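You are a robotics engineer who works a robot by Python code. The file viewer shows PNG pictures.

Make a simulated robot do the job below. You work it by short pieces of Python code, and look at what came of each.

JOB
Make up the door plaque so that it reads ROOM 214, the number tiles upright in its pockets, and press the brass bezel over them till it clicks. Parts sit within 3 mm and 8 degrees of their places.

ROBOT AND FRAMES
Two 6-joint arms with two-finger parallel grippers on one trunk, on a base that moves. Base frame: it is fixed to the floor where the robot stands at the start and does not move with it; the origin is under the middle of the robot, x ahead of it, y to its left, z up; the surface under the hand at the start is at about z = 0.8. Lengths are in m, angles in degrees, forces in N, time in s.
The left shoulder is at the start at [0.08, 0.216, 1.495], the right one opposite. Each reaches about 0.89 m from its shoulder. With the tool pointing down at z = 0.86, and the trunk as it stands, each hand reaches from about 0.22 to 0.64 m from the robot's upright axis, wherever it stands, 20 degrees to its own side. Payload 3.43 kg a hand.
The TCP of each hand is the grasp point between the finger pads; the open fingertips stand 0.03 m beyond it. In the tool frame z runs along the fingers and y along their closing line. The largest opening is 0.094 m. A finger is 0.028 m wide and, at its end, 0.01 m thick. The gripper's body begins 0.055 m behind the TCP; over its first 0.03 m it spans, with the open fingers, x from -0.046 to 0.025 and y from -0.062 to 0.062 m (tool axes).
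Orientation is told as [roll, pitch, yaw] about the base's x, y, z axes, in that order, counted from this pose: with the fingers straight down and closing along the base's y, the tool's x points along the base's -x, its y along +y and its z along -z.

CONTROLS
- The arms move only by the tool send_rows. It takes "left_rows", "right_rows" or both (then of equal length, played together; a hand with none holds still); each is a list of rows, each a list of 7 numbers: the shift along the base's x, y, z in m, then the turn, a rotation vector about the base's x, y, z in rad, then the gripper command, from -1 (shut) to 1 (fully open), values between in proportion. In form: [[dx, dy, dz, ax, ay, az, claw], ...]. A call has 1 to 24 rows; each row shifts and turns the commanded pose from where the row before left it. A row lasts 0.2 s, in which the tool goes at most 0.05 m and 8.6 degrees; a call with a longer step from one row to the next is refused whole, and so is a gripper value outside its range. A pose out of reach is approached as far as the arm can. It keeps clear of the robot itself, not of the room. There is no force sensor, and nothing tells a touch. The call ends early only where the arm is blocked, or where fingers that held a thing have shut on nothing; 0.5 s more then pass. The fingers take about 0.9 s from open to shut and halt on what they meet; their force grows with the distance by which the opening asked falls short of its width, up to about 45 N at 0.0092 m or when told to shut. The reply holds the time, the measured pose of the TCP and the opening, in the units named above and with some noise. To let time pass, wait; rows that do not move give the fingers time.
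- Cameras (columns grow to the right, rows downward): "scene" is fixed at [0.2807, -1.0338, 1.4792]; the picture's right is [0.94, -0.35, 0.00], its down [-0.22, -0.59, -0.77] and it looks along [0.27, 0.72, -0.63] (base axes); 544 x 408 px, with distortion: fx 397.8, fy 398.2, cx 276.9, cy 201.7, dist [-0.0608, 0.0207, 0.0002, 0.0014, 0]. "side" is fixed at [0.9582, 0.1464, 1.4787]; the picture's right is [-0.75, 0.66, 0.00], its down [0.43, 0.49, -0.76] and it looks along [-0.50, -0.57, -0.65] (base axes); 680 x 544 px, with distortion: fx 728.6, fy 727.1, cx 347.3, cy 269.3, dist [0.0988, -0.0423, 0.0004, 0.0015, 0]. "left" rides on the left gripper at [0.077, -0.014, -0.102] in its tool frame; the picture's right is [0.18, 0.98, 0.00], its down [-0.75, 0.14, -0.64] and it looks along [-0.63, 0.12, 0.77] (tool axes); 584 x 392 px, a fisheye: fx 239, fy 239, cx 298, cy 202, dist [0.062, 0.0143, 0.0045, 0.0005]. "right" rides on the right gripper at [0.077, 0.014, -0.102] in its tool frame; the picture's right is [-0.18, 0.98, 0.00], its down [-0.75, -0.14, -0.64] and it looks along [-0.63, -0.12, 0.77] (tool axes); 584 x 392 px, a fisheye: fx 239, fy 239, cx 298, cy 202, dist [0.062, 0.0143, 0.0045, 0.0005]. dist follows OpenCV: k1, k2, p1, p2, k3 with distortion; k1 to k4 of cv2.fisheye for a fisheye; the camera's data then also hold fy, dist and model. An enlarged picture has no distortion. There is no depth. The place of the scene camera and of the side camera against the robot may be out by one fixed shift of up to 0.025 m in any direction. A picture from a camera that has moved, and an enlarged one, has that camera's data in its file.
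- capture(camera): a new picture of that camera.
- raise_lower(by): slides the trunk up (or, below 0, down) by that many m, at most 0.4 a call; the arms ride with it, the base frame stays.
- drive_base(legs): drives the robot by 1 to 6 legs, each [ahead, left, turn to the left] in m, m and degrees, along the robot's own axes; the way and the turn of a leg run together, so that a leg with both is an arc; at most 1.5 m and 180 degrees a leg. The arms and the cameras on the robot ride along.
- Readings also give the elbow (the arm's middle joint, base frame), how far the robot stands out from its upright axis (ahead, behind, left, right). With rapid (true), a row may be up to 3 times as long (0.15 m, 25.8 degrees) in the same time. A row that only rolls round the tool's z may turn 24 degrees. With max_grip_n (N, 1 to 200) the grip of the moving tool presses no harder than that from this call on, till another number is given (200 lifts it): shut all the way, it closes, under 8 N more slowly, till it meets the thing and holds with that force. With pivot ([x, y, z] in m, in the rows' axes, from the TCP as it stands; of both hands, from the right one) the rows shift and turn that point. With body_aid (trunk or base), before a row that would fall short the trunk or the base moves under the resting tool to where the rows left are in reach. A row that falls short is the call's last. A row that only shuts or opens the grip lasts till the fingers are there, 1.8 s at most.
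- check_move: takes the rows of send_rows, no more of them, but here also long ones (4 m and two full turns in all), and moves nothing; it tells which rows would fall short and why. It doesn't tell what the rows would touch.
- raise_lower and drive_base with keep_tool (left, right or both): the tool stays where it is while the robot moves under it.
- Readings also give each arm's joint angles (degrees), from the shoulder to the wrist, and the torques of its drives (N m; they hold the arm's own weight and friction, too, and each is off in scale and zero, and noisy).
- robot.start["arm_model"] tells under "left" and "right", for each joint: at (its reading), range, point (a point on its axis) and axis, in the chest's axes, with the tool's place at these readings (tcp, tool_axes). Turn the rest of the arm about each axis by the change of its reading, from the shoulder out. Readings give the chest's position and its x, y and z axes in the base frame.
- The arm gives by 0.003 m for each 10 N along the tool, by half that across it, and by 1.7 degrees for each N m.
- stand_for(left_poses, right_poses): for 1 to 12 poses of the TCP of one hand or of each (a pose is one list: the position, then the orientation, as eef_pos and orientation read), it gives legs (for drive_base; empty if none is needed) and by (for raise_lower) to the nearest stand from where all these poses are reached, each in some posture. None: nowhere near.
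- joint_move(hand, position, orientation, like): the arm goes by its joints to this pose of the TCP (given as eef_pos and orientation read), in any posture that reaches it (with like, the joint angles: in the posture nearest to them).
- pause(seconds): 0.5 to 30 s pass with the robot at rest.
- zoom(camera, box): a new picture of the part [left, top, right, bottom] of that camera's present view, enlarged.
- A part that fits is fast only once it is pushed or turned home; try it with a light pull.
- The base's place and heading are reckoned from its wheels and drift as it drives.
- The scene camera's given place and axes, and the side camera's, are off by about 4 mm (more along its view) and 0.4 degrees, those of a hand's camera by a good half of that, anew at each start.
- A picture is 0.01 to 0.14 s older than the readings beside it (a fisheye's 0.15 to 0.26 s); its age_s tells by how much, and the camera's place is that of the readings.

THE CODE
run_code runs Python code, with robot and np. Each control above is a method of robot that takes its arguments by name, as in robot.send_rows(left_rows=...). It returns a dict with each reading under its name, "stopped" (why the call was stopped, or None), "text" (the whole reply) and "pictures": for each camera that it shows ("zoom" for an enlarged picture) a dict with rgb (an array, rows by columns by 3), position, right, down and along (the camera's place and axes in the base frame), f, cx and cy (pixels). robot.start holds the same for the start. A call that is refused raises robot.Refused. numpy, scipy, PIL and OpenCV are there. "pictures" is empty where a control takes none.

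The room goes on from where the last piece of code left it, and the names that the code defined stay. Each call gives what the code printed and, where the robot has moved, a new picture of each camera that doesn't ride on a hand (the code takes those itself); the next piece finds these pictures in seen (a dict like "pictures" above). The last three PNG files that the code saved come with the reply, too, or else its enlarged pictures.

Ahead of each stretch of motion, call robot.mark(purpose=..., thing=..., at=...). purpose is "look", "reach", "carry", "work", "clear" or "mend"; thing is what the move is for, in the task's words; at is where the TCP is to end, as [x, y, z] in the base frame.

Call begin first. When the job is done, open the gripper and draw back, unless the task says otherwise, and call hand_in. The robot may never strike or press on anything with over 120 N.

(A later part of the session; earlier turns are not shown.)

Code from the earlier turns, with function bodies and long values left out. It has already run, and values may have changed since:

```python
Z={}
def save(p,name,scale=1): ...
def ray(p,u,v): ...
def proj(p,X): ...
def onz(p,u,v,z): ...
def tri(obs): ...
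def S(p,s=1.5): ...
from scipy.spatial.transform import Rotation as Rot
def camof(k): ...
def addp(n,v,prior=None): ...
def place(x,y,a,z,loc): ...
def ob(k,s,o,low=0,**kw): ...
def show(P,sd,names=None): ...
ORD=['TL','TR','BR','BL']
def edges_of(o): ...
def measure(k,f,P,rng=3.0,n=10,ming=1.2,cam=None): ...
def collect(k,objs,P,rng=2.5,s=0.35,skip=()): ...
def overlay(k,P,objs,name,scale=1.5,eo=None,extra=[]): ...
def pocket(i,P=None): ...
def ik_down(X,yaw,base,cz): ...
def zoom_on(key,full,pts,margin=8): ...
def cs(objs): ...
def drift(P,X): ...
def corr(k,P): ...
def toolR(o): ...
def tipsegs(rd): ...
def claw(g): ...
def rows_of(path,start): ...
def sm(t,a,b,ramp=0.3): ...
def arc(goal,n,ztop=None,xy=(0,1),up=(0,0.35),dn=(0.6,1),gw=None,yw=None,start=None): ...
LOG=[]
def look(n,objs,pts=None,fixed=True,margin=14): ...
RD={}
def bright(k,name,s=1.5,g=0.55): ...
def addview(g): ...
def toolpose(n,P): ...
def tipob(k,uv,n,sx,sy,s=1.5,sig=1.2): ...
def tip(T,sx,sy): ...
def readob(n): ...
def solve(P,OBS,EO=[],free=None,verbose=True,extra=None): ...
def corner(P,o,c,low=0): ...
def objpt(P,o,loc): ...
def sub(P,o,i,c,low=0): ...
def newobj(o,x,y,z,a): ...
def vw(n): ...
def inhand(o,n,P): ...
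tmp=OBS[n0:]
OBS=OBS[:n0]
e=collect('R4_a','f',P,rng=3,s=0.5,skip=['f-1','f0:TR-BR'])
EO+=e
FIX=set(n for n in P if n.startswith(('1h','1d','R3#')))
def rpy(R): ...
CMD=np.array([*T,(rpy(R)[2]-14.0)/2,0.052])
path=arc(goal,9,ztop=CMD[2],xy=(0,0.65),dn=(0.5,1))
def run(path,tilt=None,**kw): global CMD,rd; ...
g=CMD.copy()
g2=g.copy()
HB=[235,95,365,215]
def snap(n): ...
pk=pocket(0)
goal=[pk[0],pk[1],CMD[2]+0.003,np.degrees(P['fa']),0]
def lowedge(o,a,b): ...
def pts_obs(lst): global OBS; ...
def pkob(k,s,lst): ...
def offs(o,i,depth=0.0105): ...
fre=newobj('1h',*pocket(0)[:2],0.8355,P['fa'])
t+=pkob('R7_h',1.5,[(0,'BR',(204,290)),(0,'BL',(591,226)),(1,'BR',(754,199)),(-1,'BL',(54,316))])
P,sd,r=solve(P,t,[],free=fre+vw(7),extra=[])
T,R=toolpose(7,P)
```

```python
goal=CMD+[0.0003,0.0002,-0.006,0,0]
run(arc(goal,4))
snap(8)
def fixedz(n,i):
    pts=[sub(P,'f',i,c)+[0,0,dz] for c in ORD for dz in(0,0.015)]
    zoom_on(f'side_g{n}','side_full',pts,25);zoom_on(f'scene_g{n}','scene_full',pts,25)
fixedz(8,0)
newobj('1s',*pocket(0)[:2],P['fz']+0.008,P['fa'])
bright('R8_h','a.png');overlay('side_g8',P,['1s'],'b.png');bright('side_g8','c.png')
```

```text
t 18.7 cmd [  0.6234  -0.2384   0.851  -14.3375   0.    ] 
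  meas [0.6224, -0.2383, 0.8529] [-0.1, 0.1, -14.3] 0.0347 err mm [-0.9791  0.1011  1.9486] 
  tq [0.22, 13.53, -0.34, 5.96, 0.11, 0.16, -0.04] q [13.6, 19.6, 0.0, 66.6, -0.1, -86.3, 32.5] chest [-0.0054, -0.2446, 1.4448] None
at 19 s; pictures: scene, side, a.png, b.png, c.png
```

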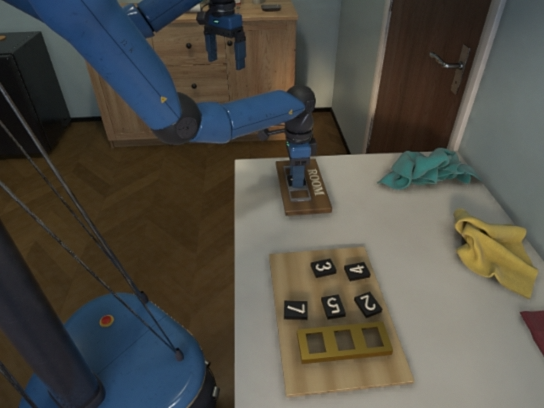

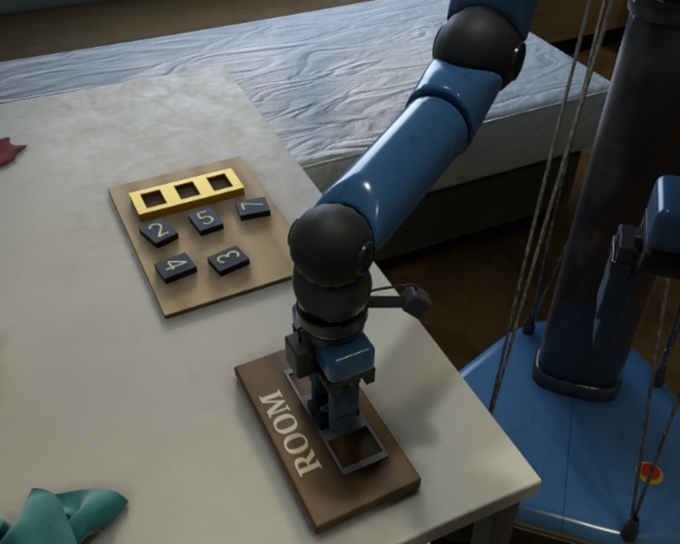

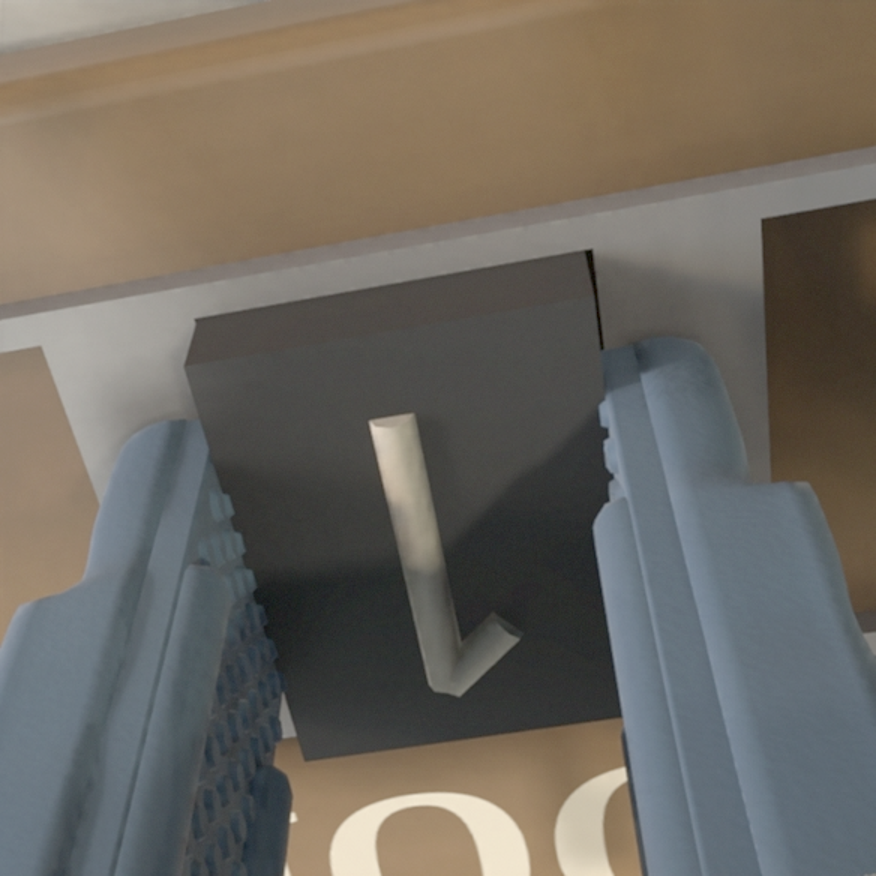

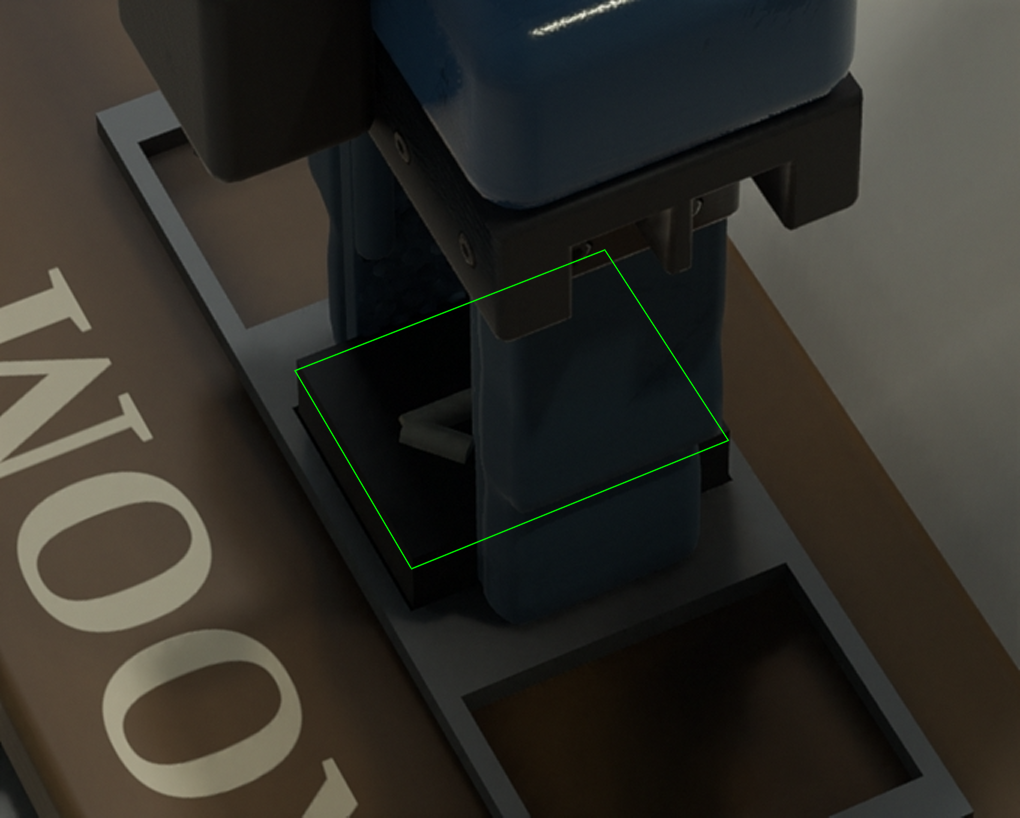

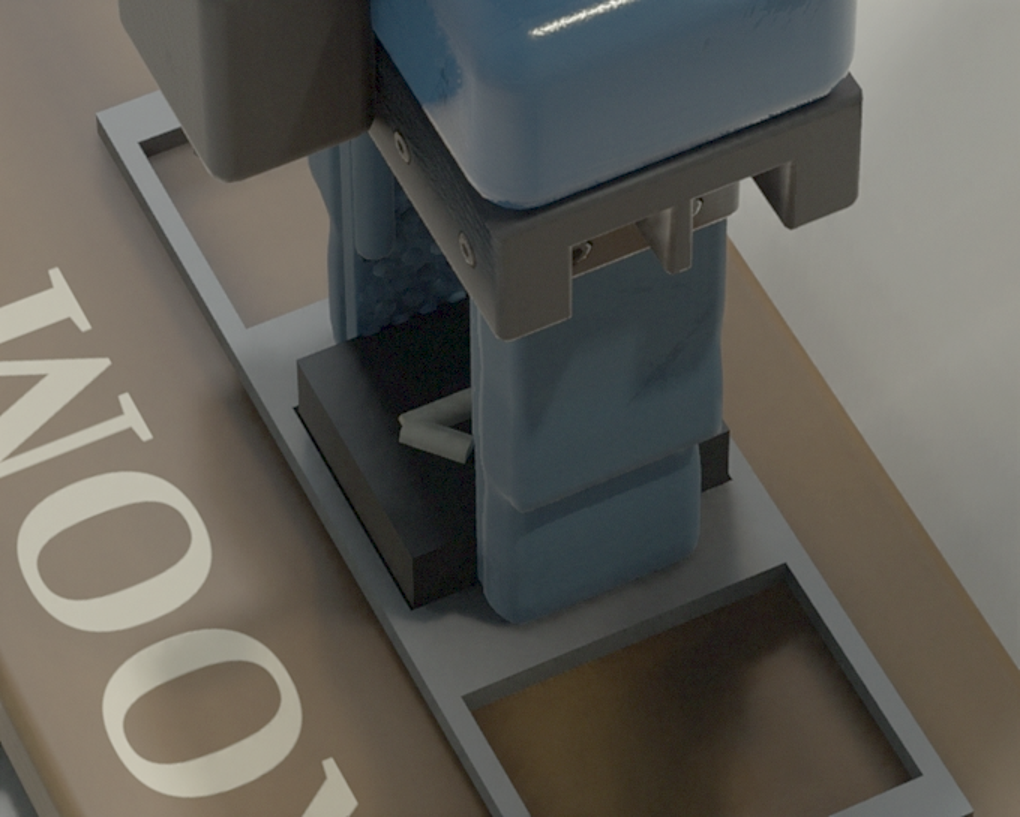

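```python
robot.mark(purpose='clear',thing='number tile 1',at=[float(CMD[0]),float(CMD[1]),0.885])
g=CMD.copy();g[4]=0.052
run([g])
snap(9);fixedz(9,0)
bright('R9_h','a.png');overlay('side_g9',P,['1s'],'b.png');bright('side_g9','c.png')
```

```text
t 19.5 cmd [  0.6234  -0.2384   0.851  -14.3375   0.052 ] 
  meas [0.6226, -0.2381, 0.8529] [-0.1, 0.1, -14.3] 0.0516 err mm [-0.7791  0.3011  1.9486] 
  tq [0.07, 12.75, -0.28, 6.05, 0.07, 0.1, -0.01] q [13.6, 19.6, 0.0, 66.5, 0.0, -86.2, 32.5] chest [-0.0054, -0.2445, 1.4448] None
at 20 s; pictures: scene, side, a.png, b.png, c.png
```

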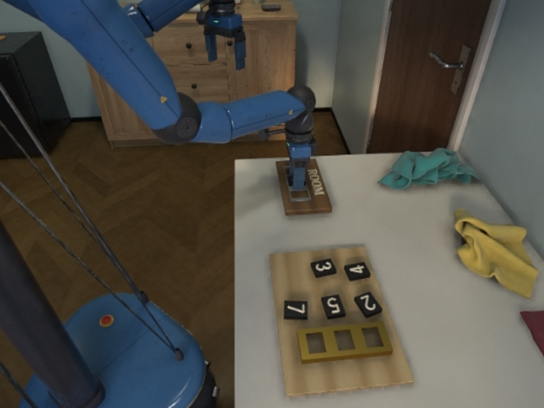

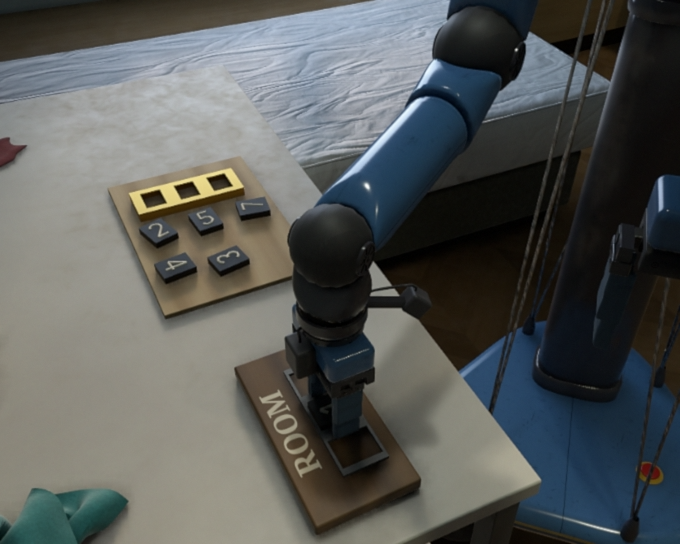

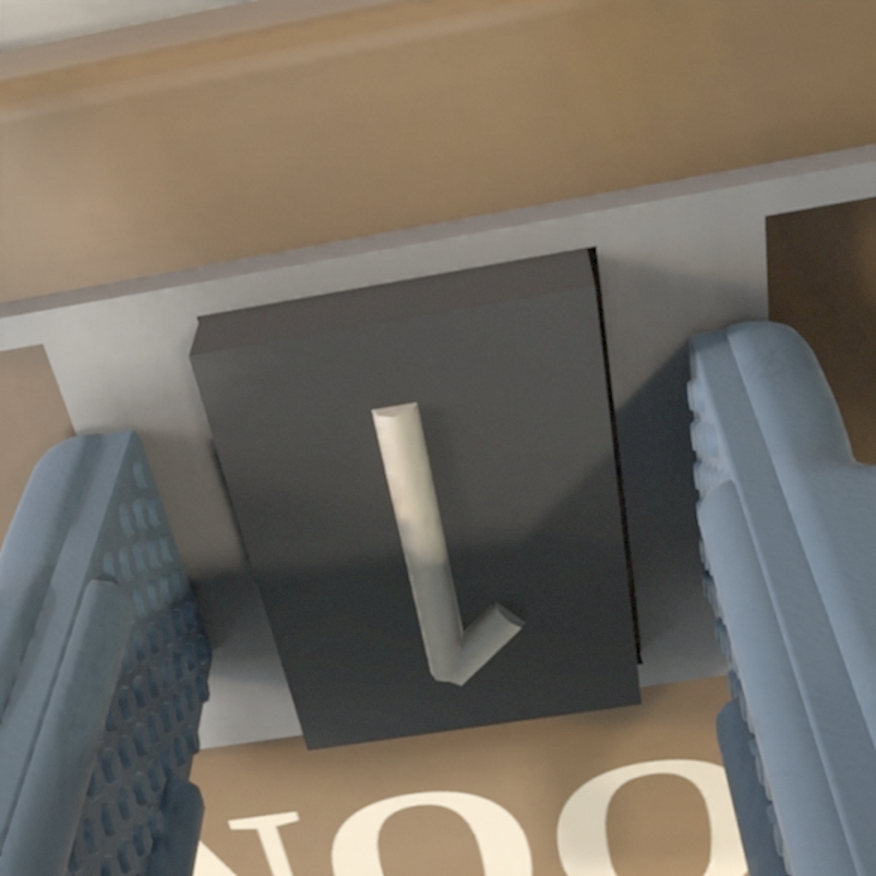

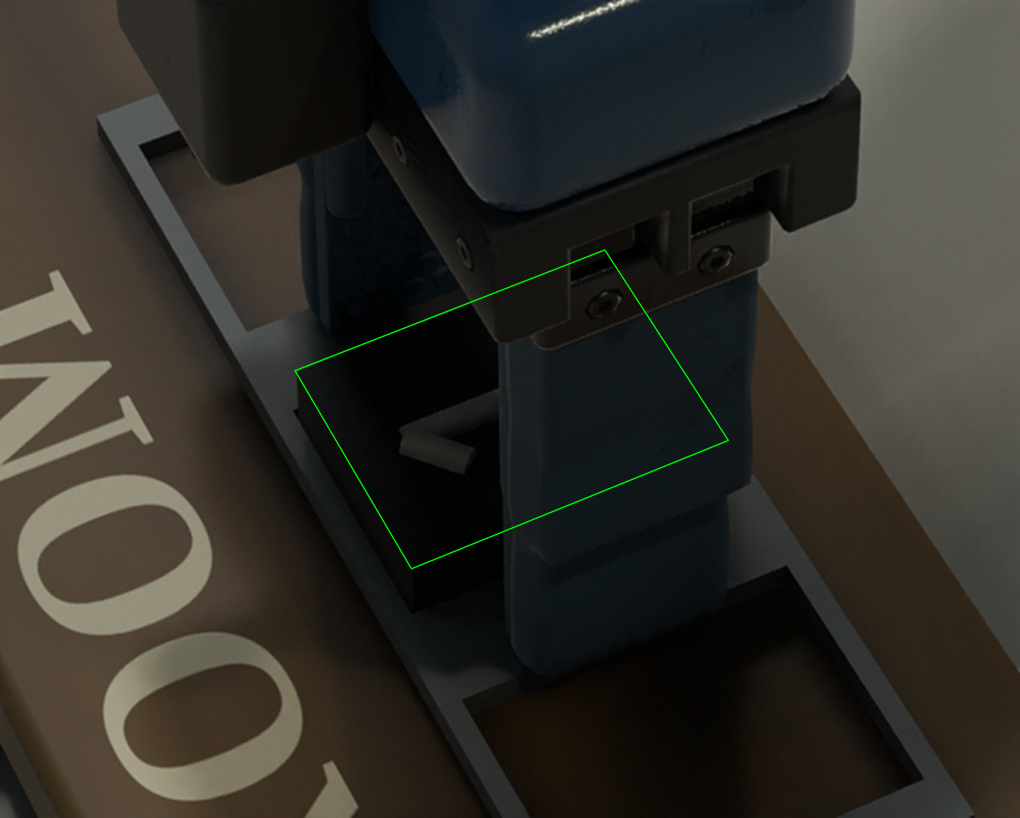

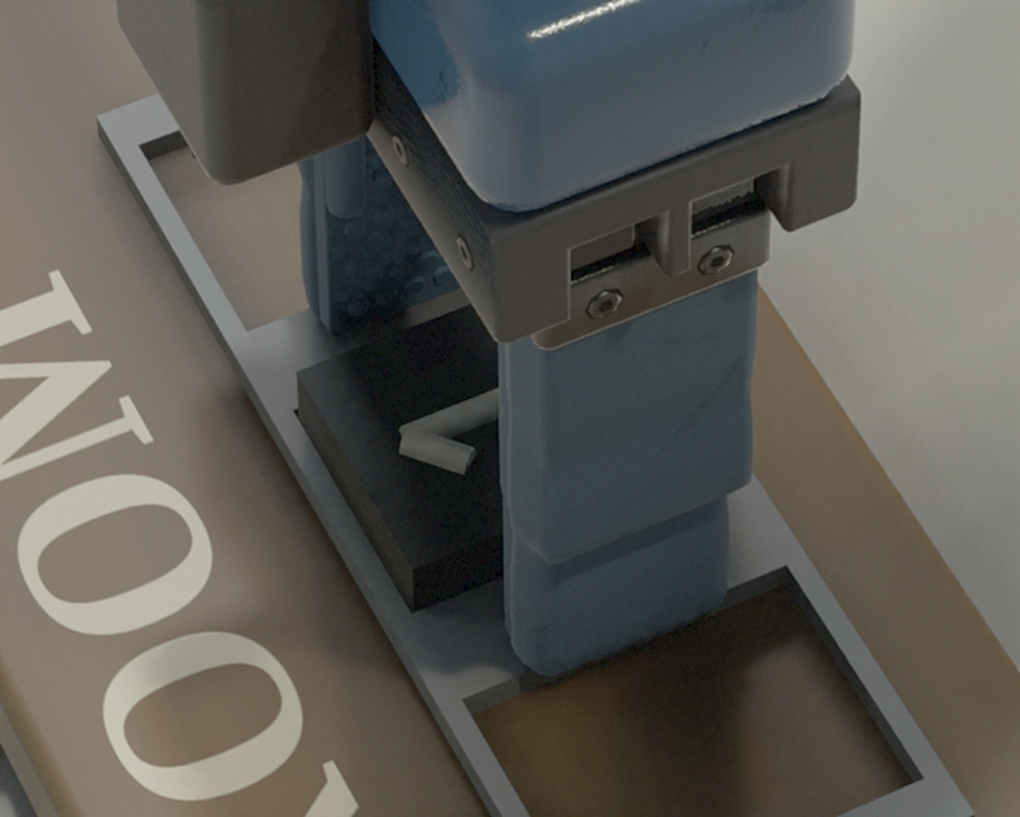

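```python
goal=np.array([P['2x'],P['2y'],P['tz']+0.022,np.degrees(P['2a']),0.052])
path=arc(goal,17,ztop=0.895,xy=(0.1,0.86),up=(0,0.3),dn=(0.68,1))
print(np.abs(np.diff(path,axis=0)).max(0),robot.check_move(right_rows=rows_of(path,CMD))['text'])
robot.mark(purpose='reach',thing='number tile 2',at=[float(v) for v in goal[:3]])
run(path)
def refit_frame(tag,skip=()):
    global P
    Z['side_f'+tag]=robot.zoom(camera='side',box=[260,350,420,478])['pictures']['zoom']
    Z['scene_f'+tag]=robot.zoom(camera='scene',box=[258,150,350,222])['pictures']['zoom']
    old=np.array([P['fx'],P['fy'],P['fa']])
    for rng in (4,2):
        e=collect('side_f'+tag,'f',P,rng=rng,skip=skip)
        P,sd,r=solve(P,[],e,free=['fx','fy','fa'],extra=[])
    show(P,sd);print('moved',(P['fx']-old[0])*1000,(P['fy']-old[1])*1000,np.degrees(P['fa']-old[2]));return e
P0=dict(P)
e=refit_frame('10',skip=['f0'])
look(10,'2');overlay('side_f10',P,'f','c.png',eo=e)
```

```text
[0.0024 0.0458 0.0175 6.747  0.    ] every row is in reach
t 23.4 cmd [  0.6013  -0.6522   0.8404 -88.4333   0.052 ] 
  meas [0.6009, -0.6517, 0.842] [-0.3, 0.3, -88.3] 0.0521 err mm [-0.4178  0.4817  1.5953] 
  tq [0.05, 14.31, -0.32, 6.21, 0.05, -0.11, -0.01] q [64.0, 26.9, 0.0, 53.2, 0.0, -80.4, 56.1] chest [-0.0053, -0.2448, 1.4448] None
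rms 0.13029938347006928 27
rms 0.12848910306070355 27
fx 623.3±0.0; fy -238.2±0.0; fa -14.34±0.03
moved 0.20832000621640034 0.4028768978768804 -0.005967575435536165
at 23 s; pictures: scene, side, a.png, b.png, c.png
```

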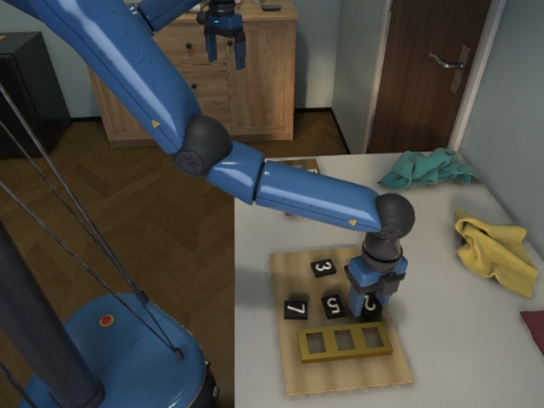

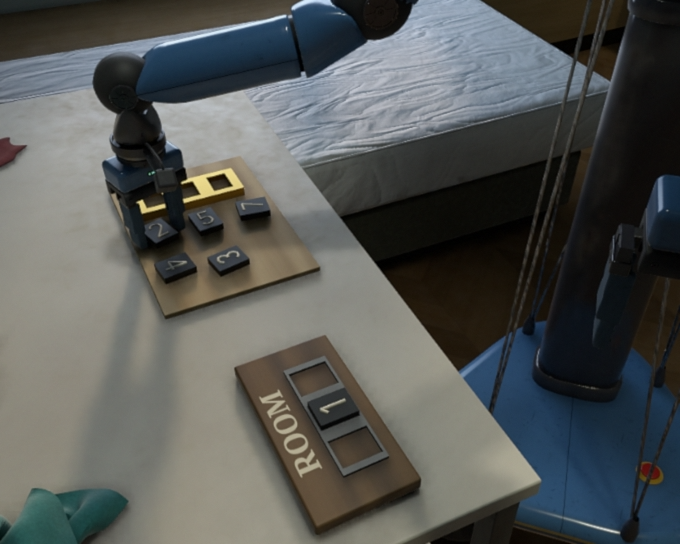

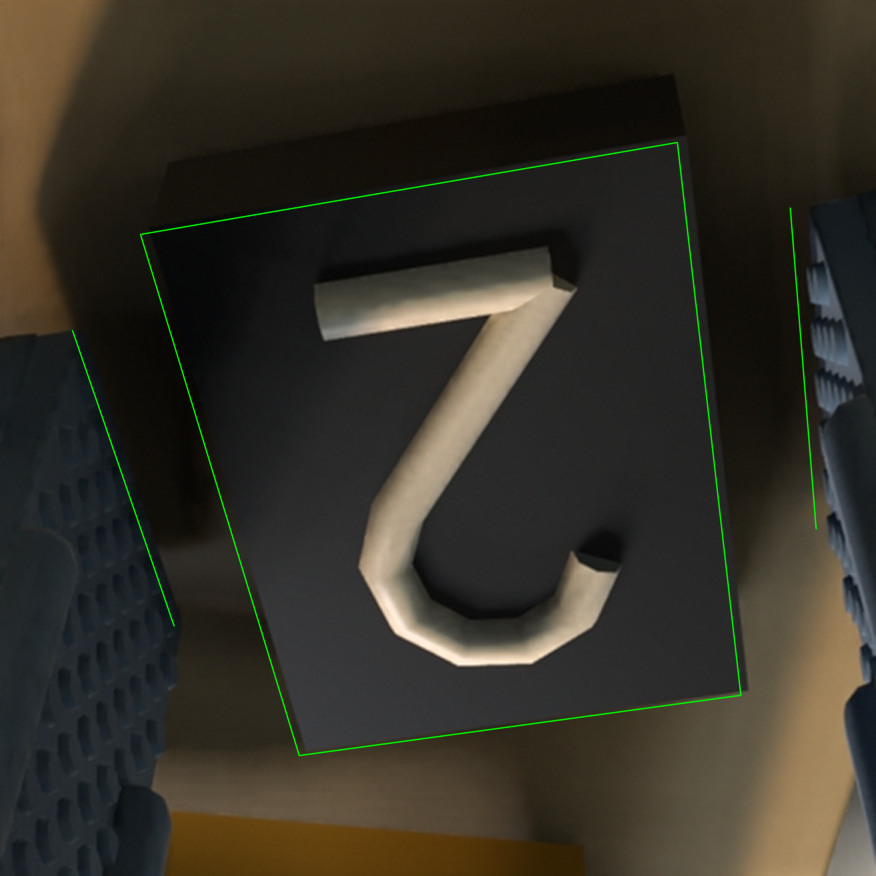

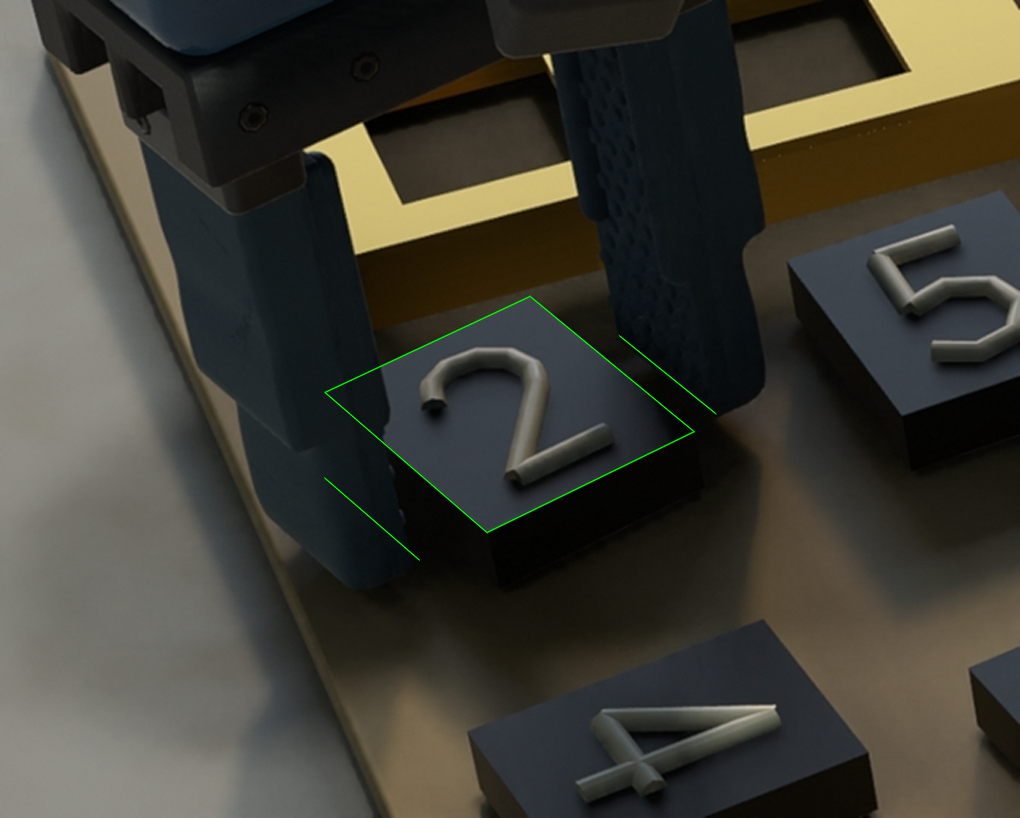

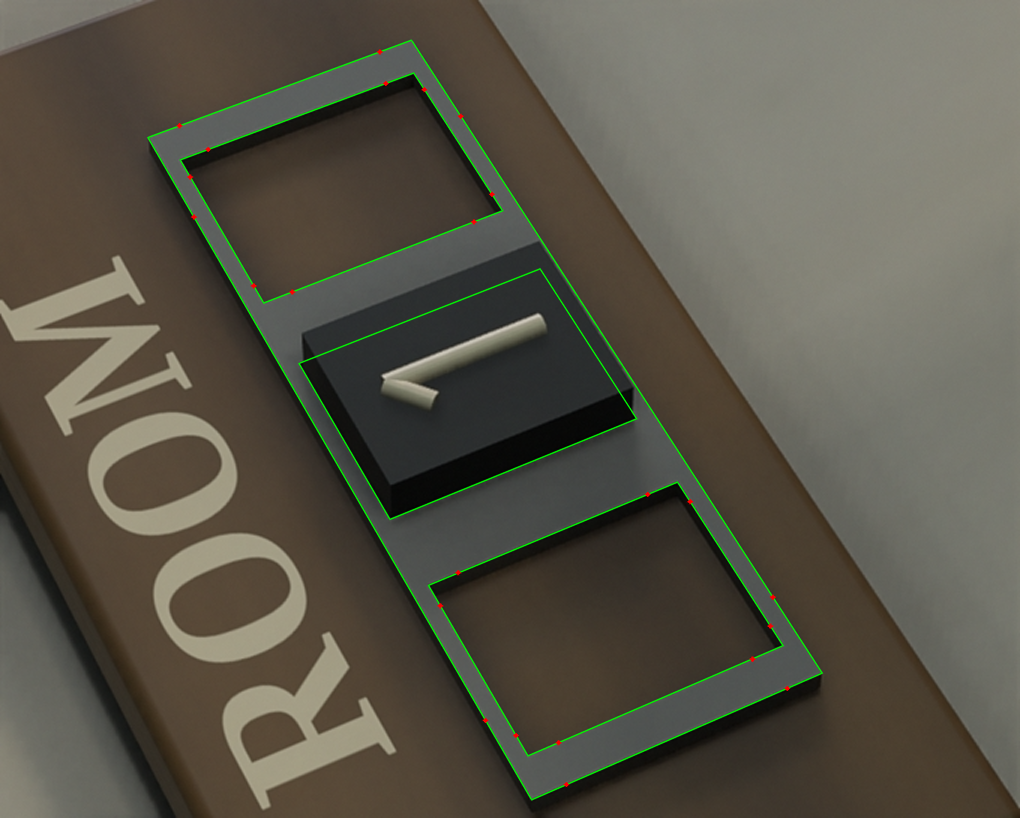

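```python
t=pts_obs([('R10_a',1.5,'2',0,dict(BL=(686,136),TL=(749,690),TR=(306,752))),('R10_a',1.5,'2',1,dict(BR=(168,163),BL=(674,74)))])
P,sd,r=solve(P,t,[],free=vw(10),extra=[]);show(P,sd);inhand('2',10,P);T,R=toolpose(10,P);print(T,rpy(R),(T-CMD[:3])*1000)
for n in (5,6,7,8,9,10):
    Q=dict(P);Q.update({k:0 for k in vw(n)});T,R=toolpose(n,Q);print(n,T,rpy(R),RD[n]['right_eef_pos'],RD[n]['right_orientation'])
```

```text
rms 0.4031750752475543 16
R10#t0 -0.5±0.2; R10#t1 0.3±0.2; R10#t2 0.3±0.2; R10#r0 -0.02±0.09; R10#r1 -0.05±0.09; R10#r2 0.01±0.08
2 top centre in tool mm [ 0.8469  0.3591 22.0066] yaw rel -0.13 tilt [ 0.1176 -0.3573]
[ 0.6011 -0.6531  0.8404] [ -0.3573   0.1176 -88.3051] [-0.1954 -0.8982  0.0066]
5 [ 0.6118 -0.2573  0.8543] [0.3084 0.1846 7.5979] [0.6101, -0.2585, 0.8543] [0.3, 0.2, 7.6]
6 [ 0.612  -0.259   0.8551] [ 0.0689 -0.2137  7.613 ] [0.6112, -0.2593, 0.8535] [0.1, -0.2, 7.5]
7 [ 0.6236 -0.239   0.8582] [ -0.1413  -0.0136 -14.3698] [0.6224, -0.238, 0.8567] [-0.1, 0.1, -14.4]
8 [ 0.6233 -0.2395  0.8502] [ -0.1045   0.0786 -14.3271] [0.6224, -0.2383, 0.8529] [-0.1, 0.1, -14.3]
9 [ 0.6236 -0.2394  0.8502] [ -0.0689   0.0666 -14.3049] [0.6226, -0.2381, 0.8529] [-0.1, 0.1, -14.3]
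10 [ 0.6018 -0.6528  0.8404] [ -0.3199   0.1349 -88.2634] [0.6009, -0.6517, 0.842] [-0.3, 0.3, -88.3]
at 23 s; pictures: none, as the robot has not moved
```

```python
g=CMD.copy();g[4]=0
run([g],tilt=(0.15,-0.05),max_grip_n=32)
assert 0.031<rd['right_finger_gap']<0.038
snap(11)
pk=pocket(1);u=np.array([np.cos(P['fa']),np.sin(P['fa'])])
xy=pk[:2]+0.00085*u+[0.0002,0.0003]
goal=[xy[0],xy[1],0.8575,np.degrees(P['fa']),0]
robot.mark(purpose='carry',thing='number tile 2',at=[float(xy[0]),float(xy[1]),0.852])
path=arc(goal,21,ztop=0.880,xy=(0.09,0.84),up=(0,0.24),dn=(0.78,1));print(np.abs(np.diff(path,axis=0)).max(0))
run(path)
snap(12);fixedz(12,1)
bright('R11_h','a.png');bright('R12_h','b.png');bright('side_g12','c.png')
```

```text
t 24.3 cmd [  0.6013  -0.6522   0.8404 -88.4333   0.    ] 
  meas [0.6008, -0.6515, 0.8423] [-0.3, 0.3, -88.3] 0.0351 err mm [-0.5178  0.6817  1.8953] 
  tq [-0.22, 14.58, -0.33, 5.76, 0.04, 0.12, 0.04] q [64.0, 26.9, 0.0, 53.2, 0.0, -80.4, 56.1] chest [-0.0056, -0.2446, 1.4448] None
[0.0033 0.0421 0.0139 5.5343 0.    ]
t 28.9 cmd [  0.6372  -0.1878   0.8575 -14.3434   0.    ] 
  meas [0.6383, -0.187, 0.8585] [0.1, 0.3, -14.4] 0.0349 err mm [1.1124 0.7509 1.    ] 
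  tq [0.16, 14.28, -0.4, 6.43, 0.04, -0.1, -0.01] q [8.7, 25.7, 0.0, 58.2, 0.3, -84.0, 37.5] chest [-0.0053, -0.2446, 1.4448] None
at 29 s; pictures: scene, side, a.png, b.png, c.png
```

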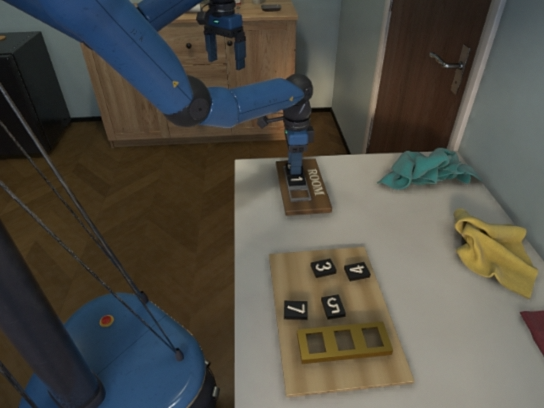

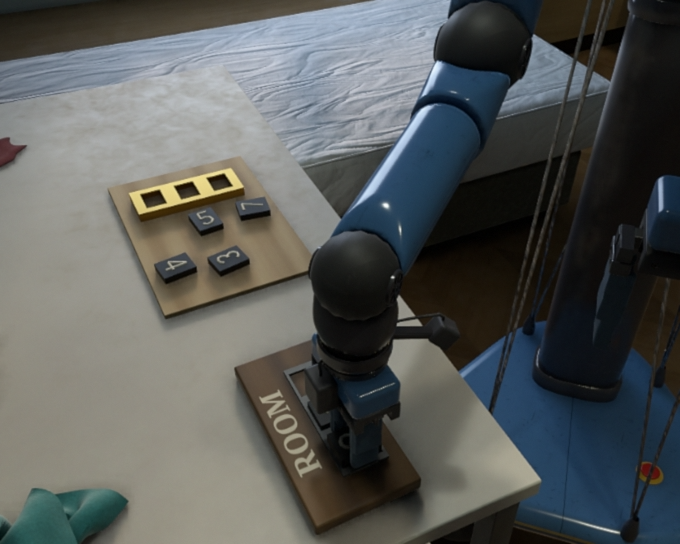

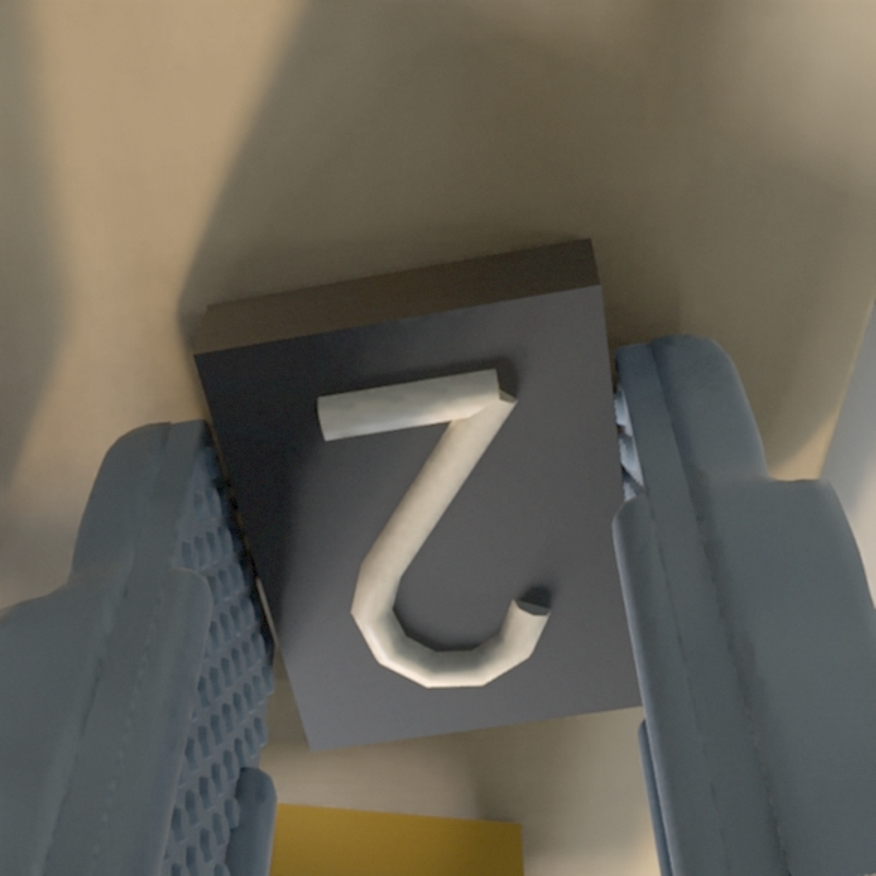

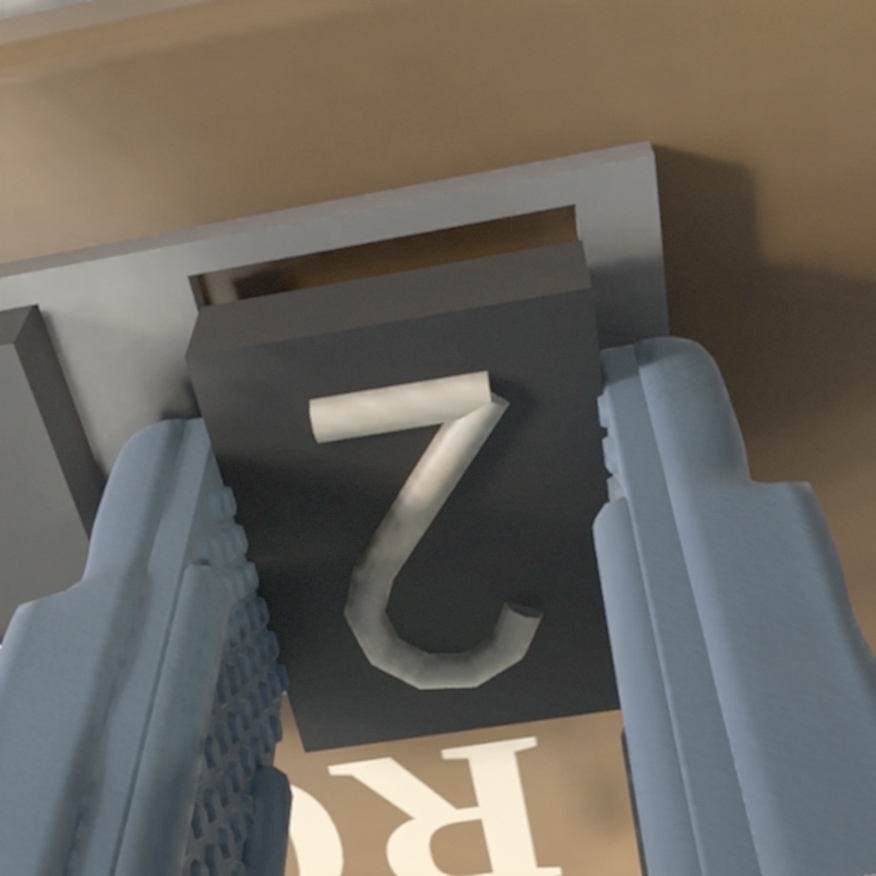

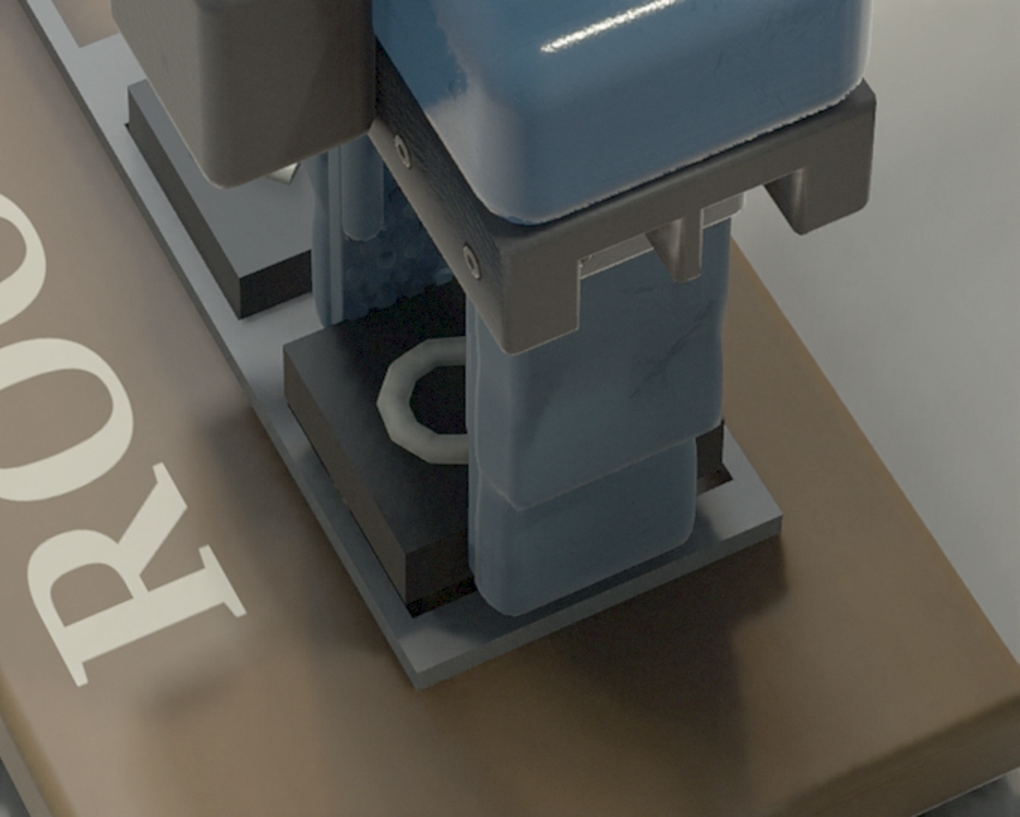

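```python
fre=newobj('2h',*pocket(1)[:2],0.8355,P['fa'])
t=pts_obs([('R12_h',1.5,'2h',0,dict(BR=(186,357),BL=(592,287),TR=(305,751))),('R12_h',1.5,'2h',1,dict(BR=(200,308),BL=(582,240))),
 ('side_g12',1.5,'2h',0,dict(TR=(283,345),TL=(405,554),BL=(724,421))),('side_g12',1.5,'2h',1,dict(TR=(285,396),TL=(406,603),BL=(722,469)))])
t+=pkob('R12_h',1.5,[(1,'BR',(187,276)),(1,'BL',(575,204)),(0,'BL',(37,304))])
P,sd,r=solve(P,t,[],free=fre+vw(12),extra=[]);show(P,sd);print(r[:2*len(t)]);d=offs('2h',1);inhand('2h',12,P)
T,R=toolpose(12,P);print(T,rpy(R),(T-CMD[:3])*1000)
overlay('R12_h',P,['f','2h'],'a.png');overlay('side_g12',P,['f','2h'],'b.png');overlay('scene_g12',P,['f','2h'],'c.png',2)
```

```text
rms 0.6103879389879174 40
2hx 637.7±0.1; 2hy -187.7±0.1; 2hz 834.8±0.2; 2ha -14.65±0.14; 2hr0 0.50±0.33; 2hr1 0.11±0.31; R12#t0 -1.1±0.3; R12#t1 -0.6±0.3; R12#t2 -0.5±0.3; R12#r0 0.04±0.09; R12#r1 -0.06±0.10; R12#r2 -0.05±0.09
[-0.5333 -0.341   0.0058 -0.3091  0.1845  0.4647  0.1308 -0.4959  0.645  -0.0562 -0.4696  0.2016 -0.2396  0.5256  0.4939 -1.1555 -0.8126 -0.6717
 -0.6369  0.7817  0.1601 -0.0915 -0.132   0.3061 -0.8105 -0.1107  0.0988  0.3631]
2h lower edge centre - pocket: world mm [1.4936 0.2833 3.8826] along up/left [1.38 0.64] yaw -0.31
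2h top centre in tool mm [ 0.3041  0.0102 22.6499] yaw rel -0.09 tilt [ 0.122  -0.4088]
[ 0.638  -0.1878  0.8574] [  0.0884   0.2349 -14.5559] [ 0.8401 -0.0429 -0.0649]
at 29 s; pictures: a.png, b.png, c.png
```

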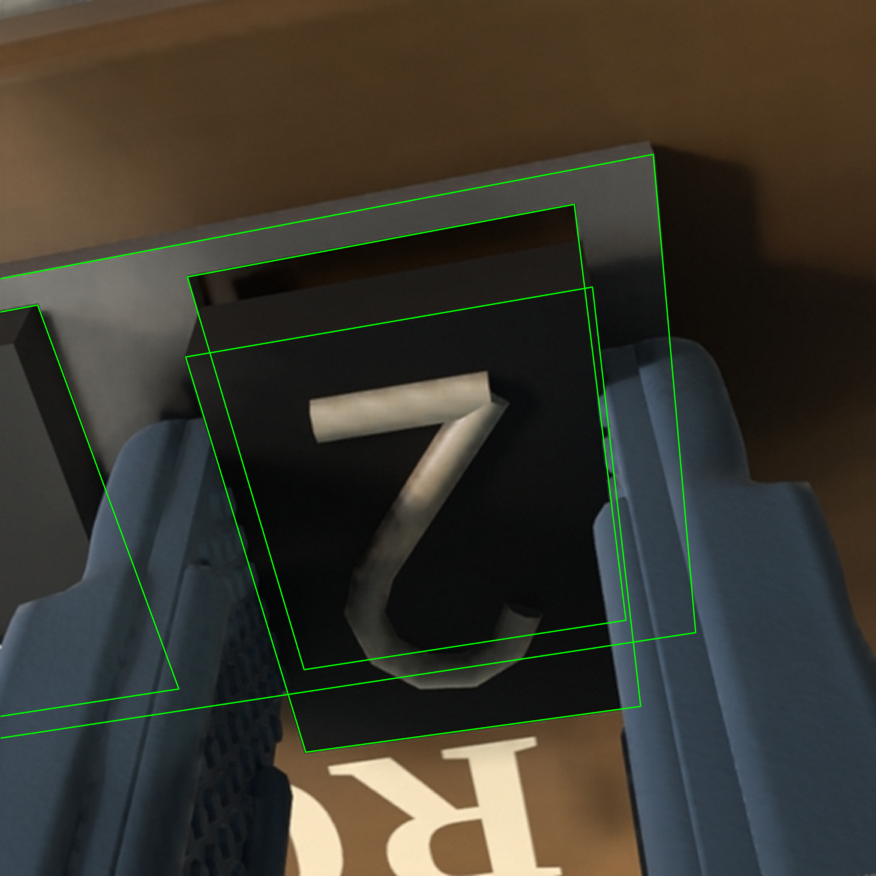

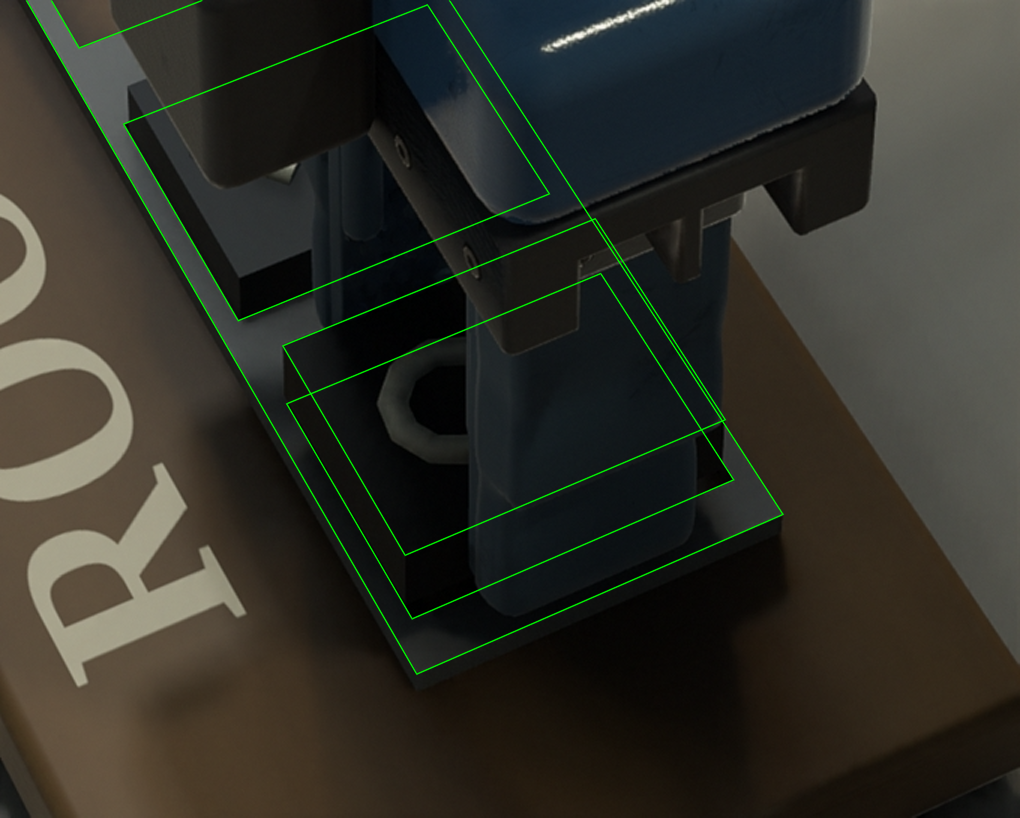

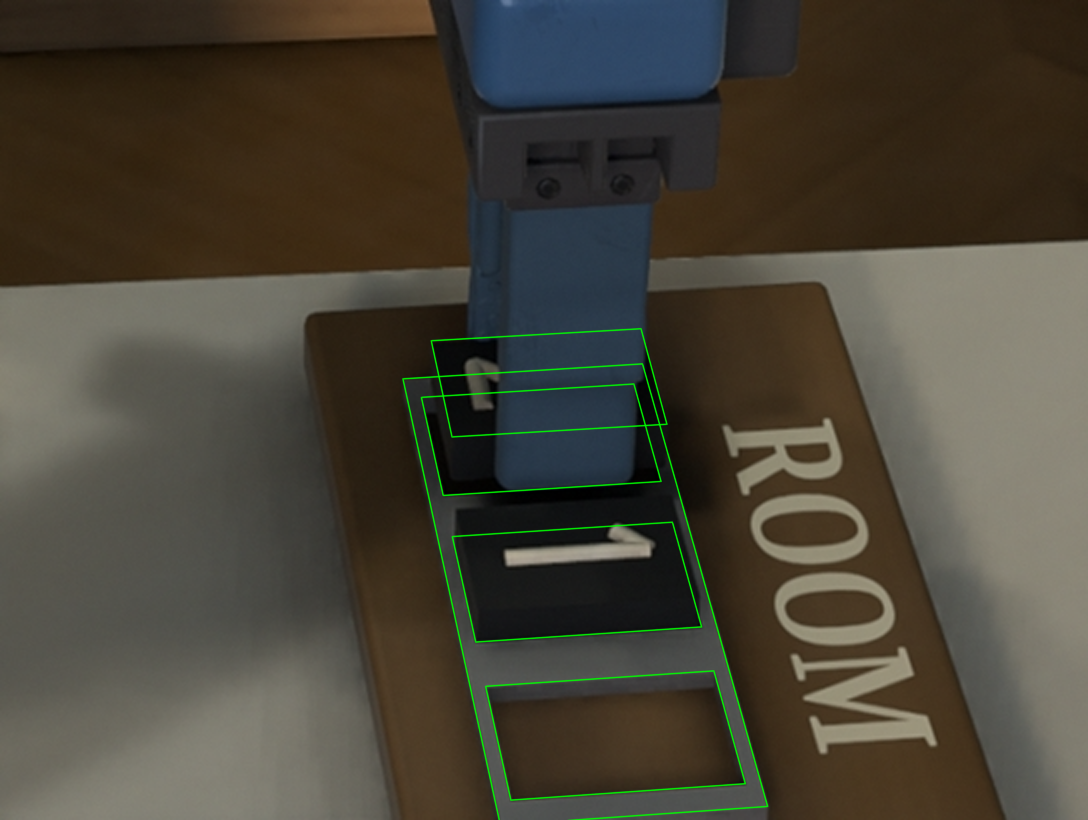

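```python
goal=CMD+[-0.0014,-0.0003,-0.0055,0.25,0]
run(arc(goal,6,ztop=CMD[2]-0.001,xy=(0,0.34),up=(0,0.4),dn=(0.33,1)))
snap(13);fixedz(13,1)
newobj('2s',*pocket(1)[:2],P['fz']+0.008,P['fa'])
bright('R13_h','a.png');overlay('side_g13',P,['2s','f'],'b.png');bright('side_g13','c.png')
```

```text
t 30.2 cmd [  0.6358  -0.1881   0.852  -14.0934   0.    ] 
  meas [0.6349, -0.1881, 0.8519] [0.1, 0.4, -14.1] 0.0349 err mm [-0.8876 -0.0491 -0.1   ] 
  tq [0.65, 14.25, -0.37, 5.86, -0.21, -0.12, 0.0] q [8.8, 25.6, 0.0, 57.3, 0.3, -83.1, 37.0] chest [-0.0054, -0.2455, 1.4438] None
at 30 s; pictures: scene, side, a.png, b.png, c.png
```

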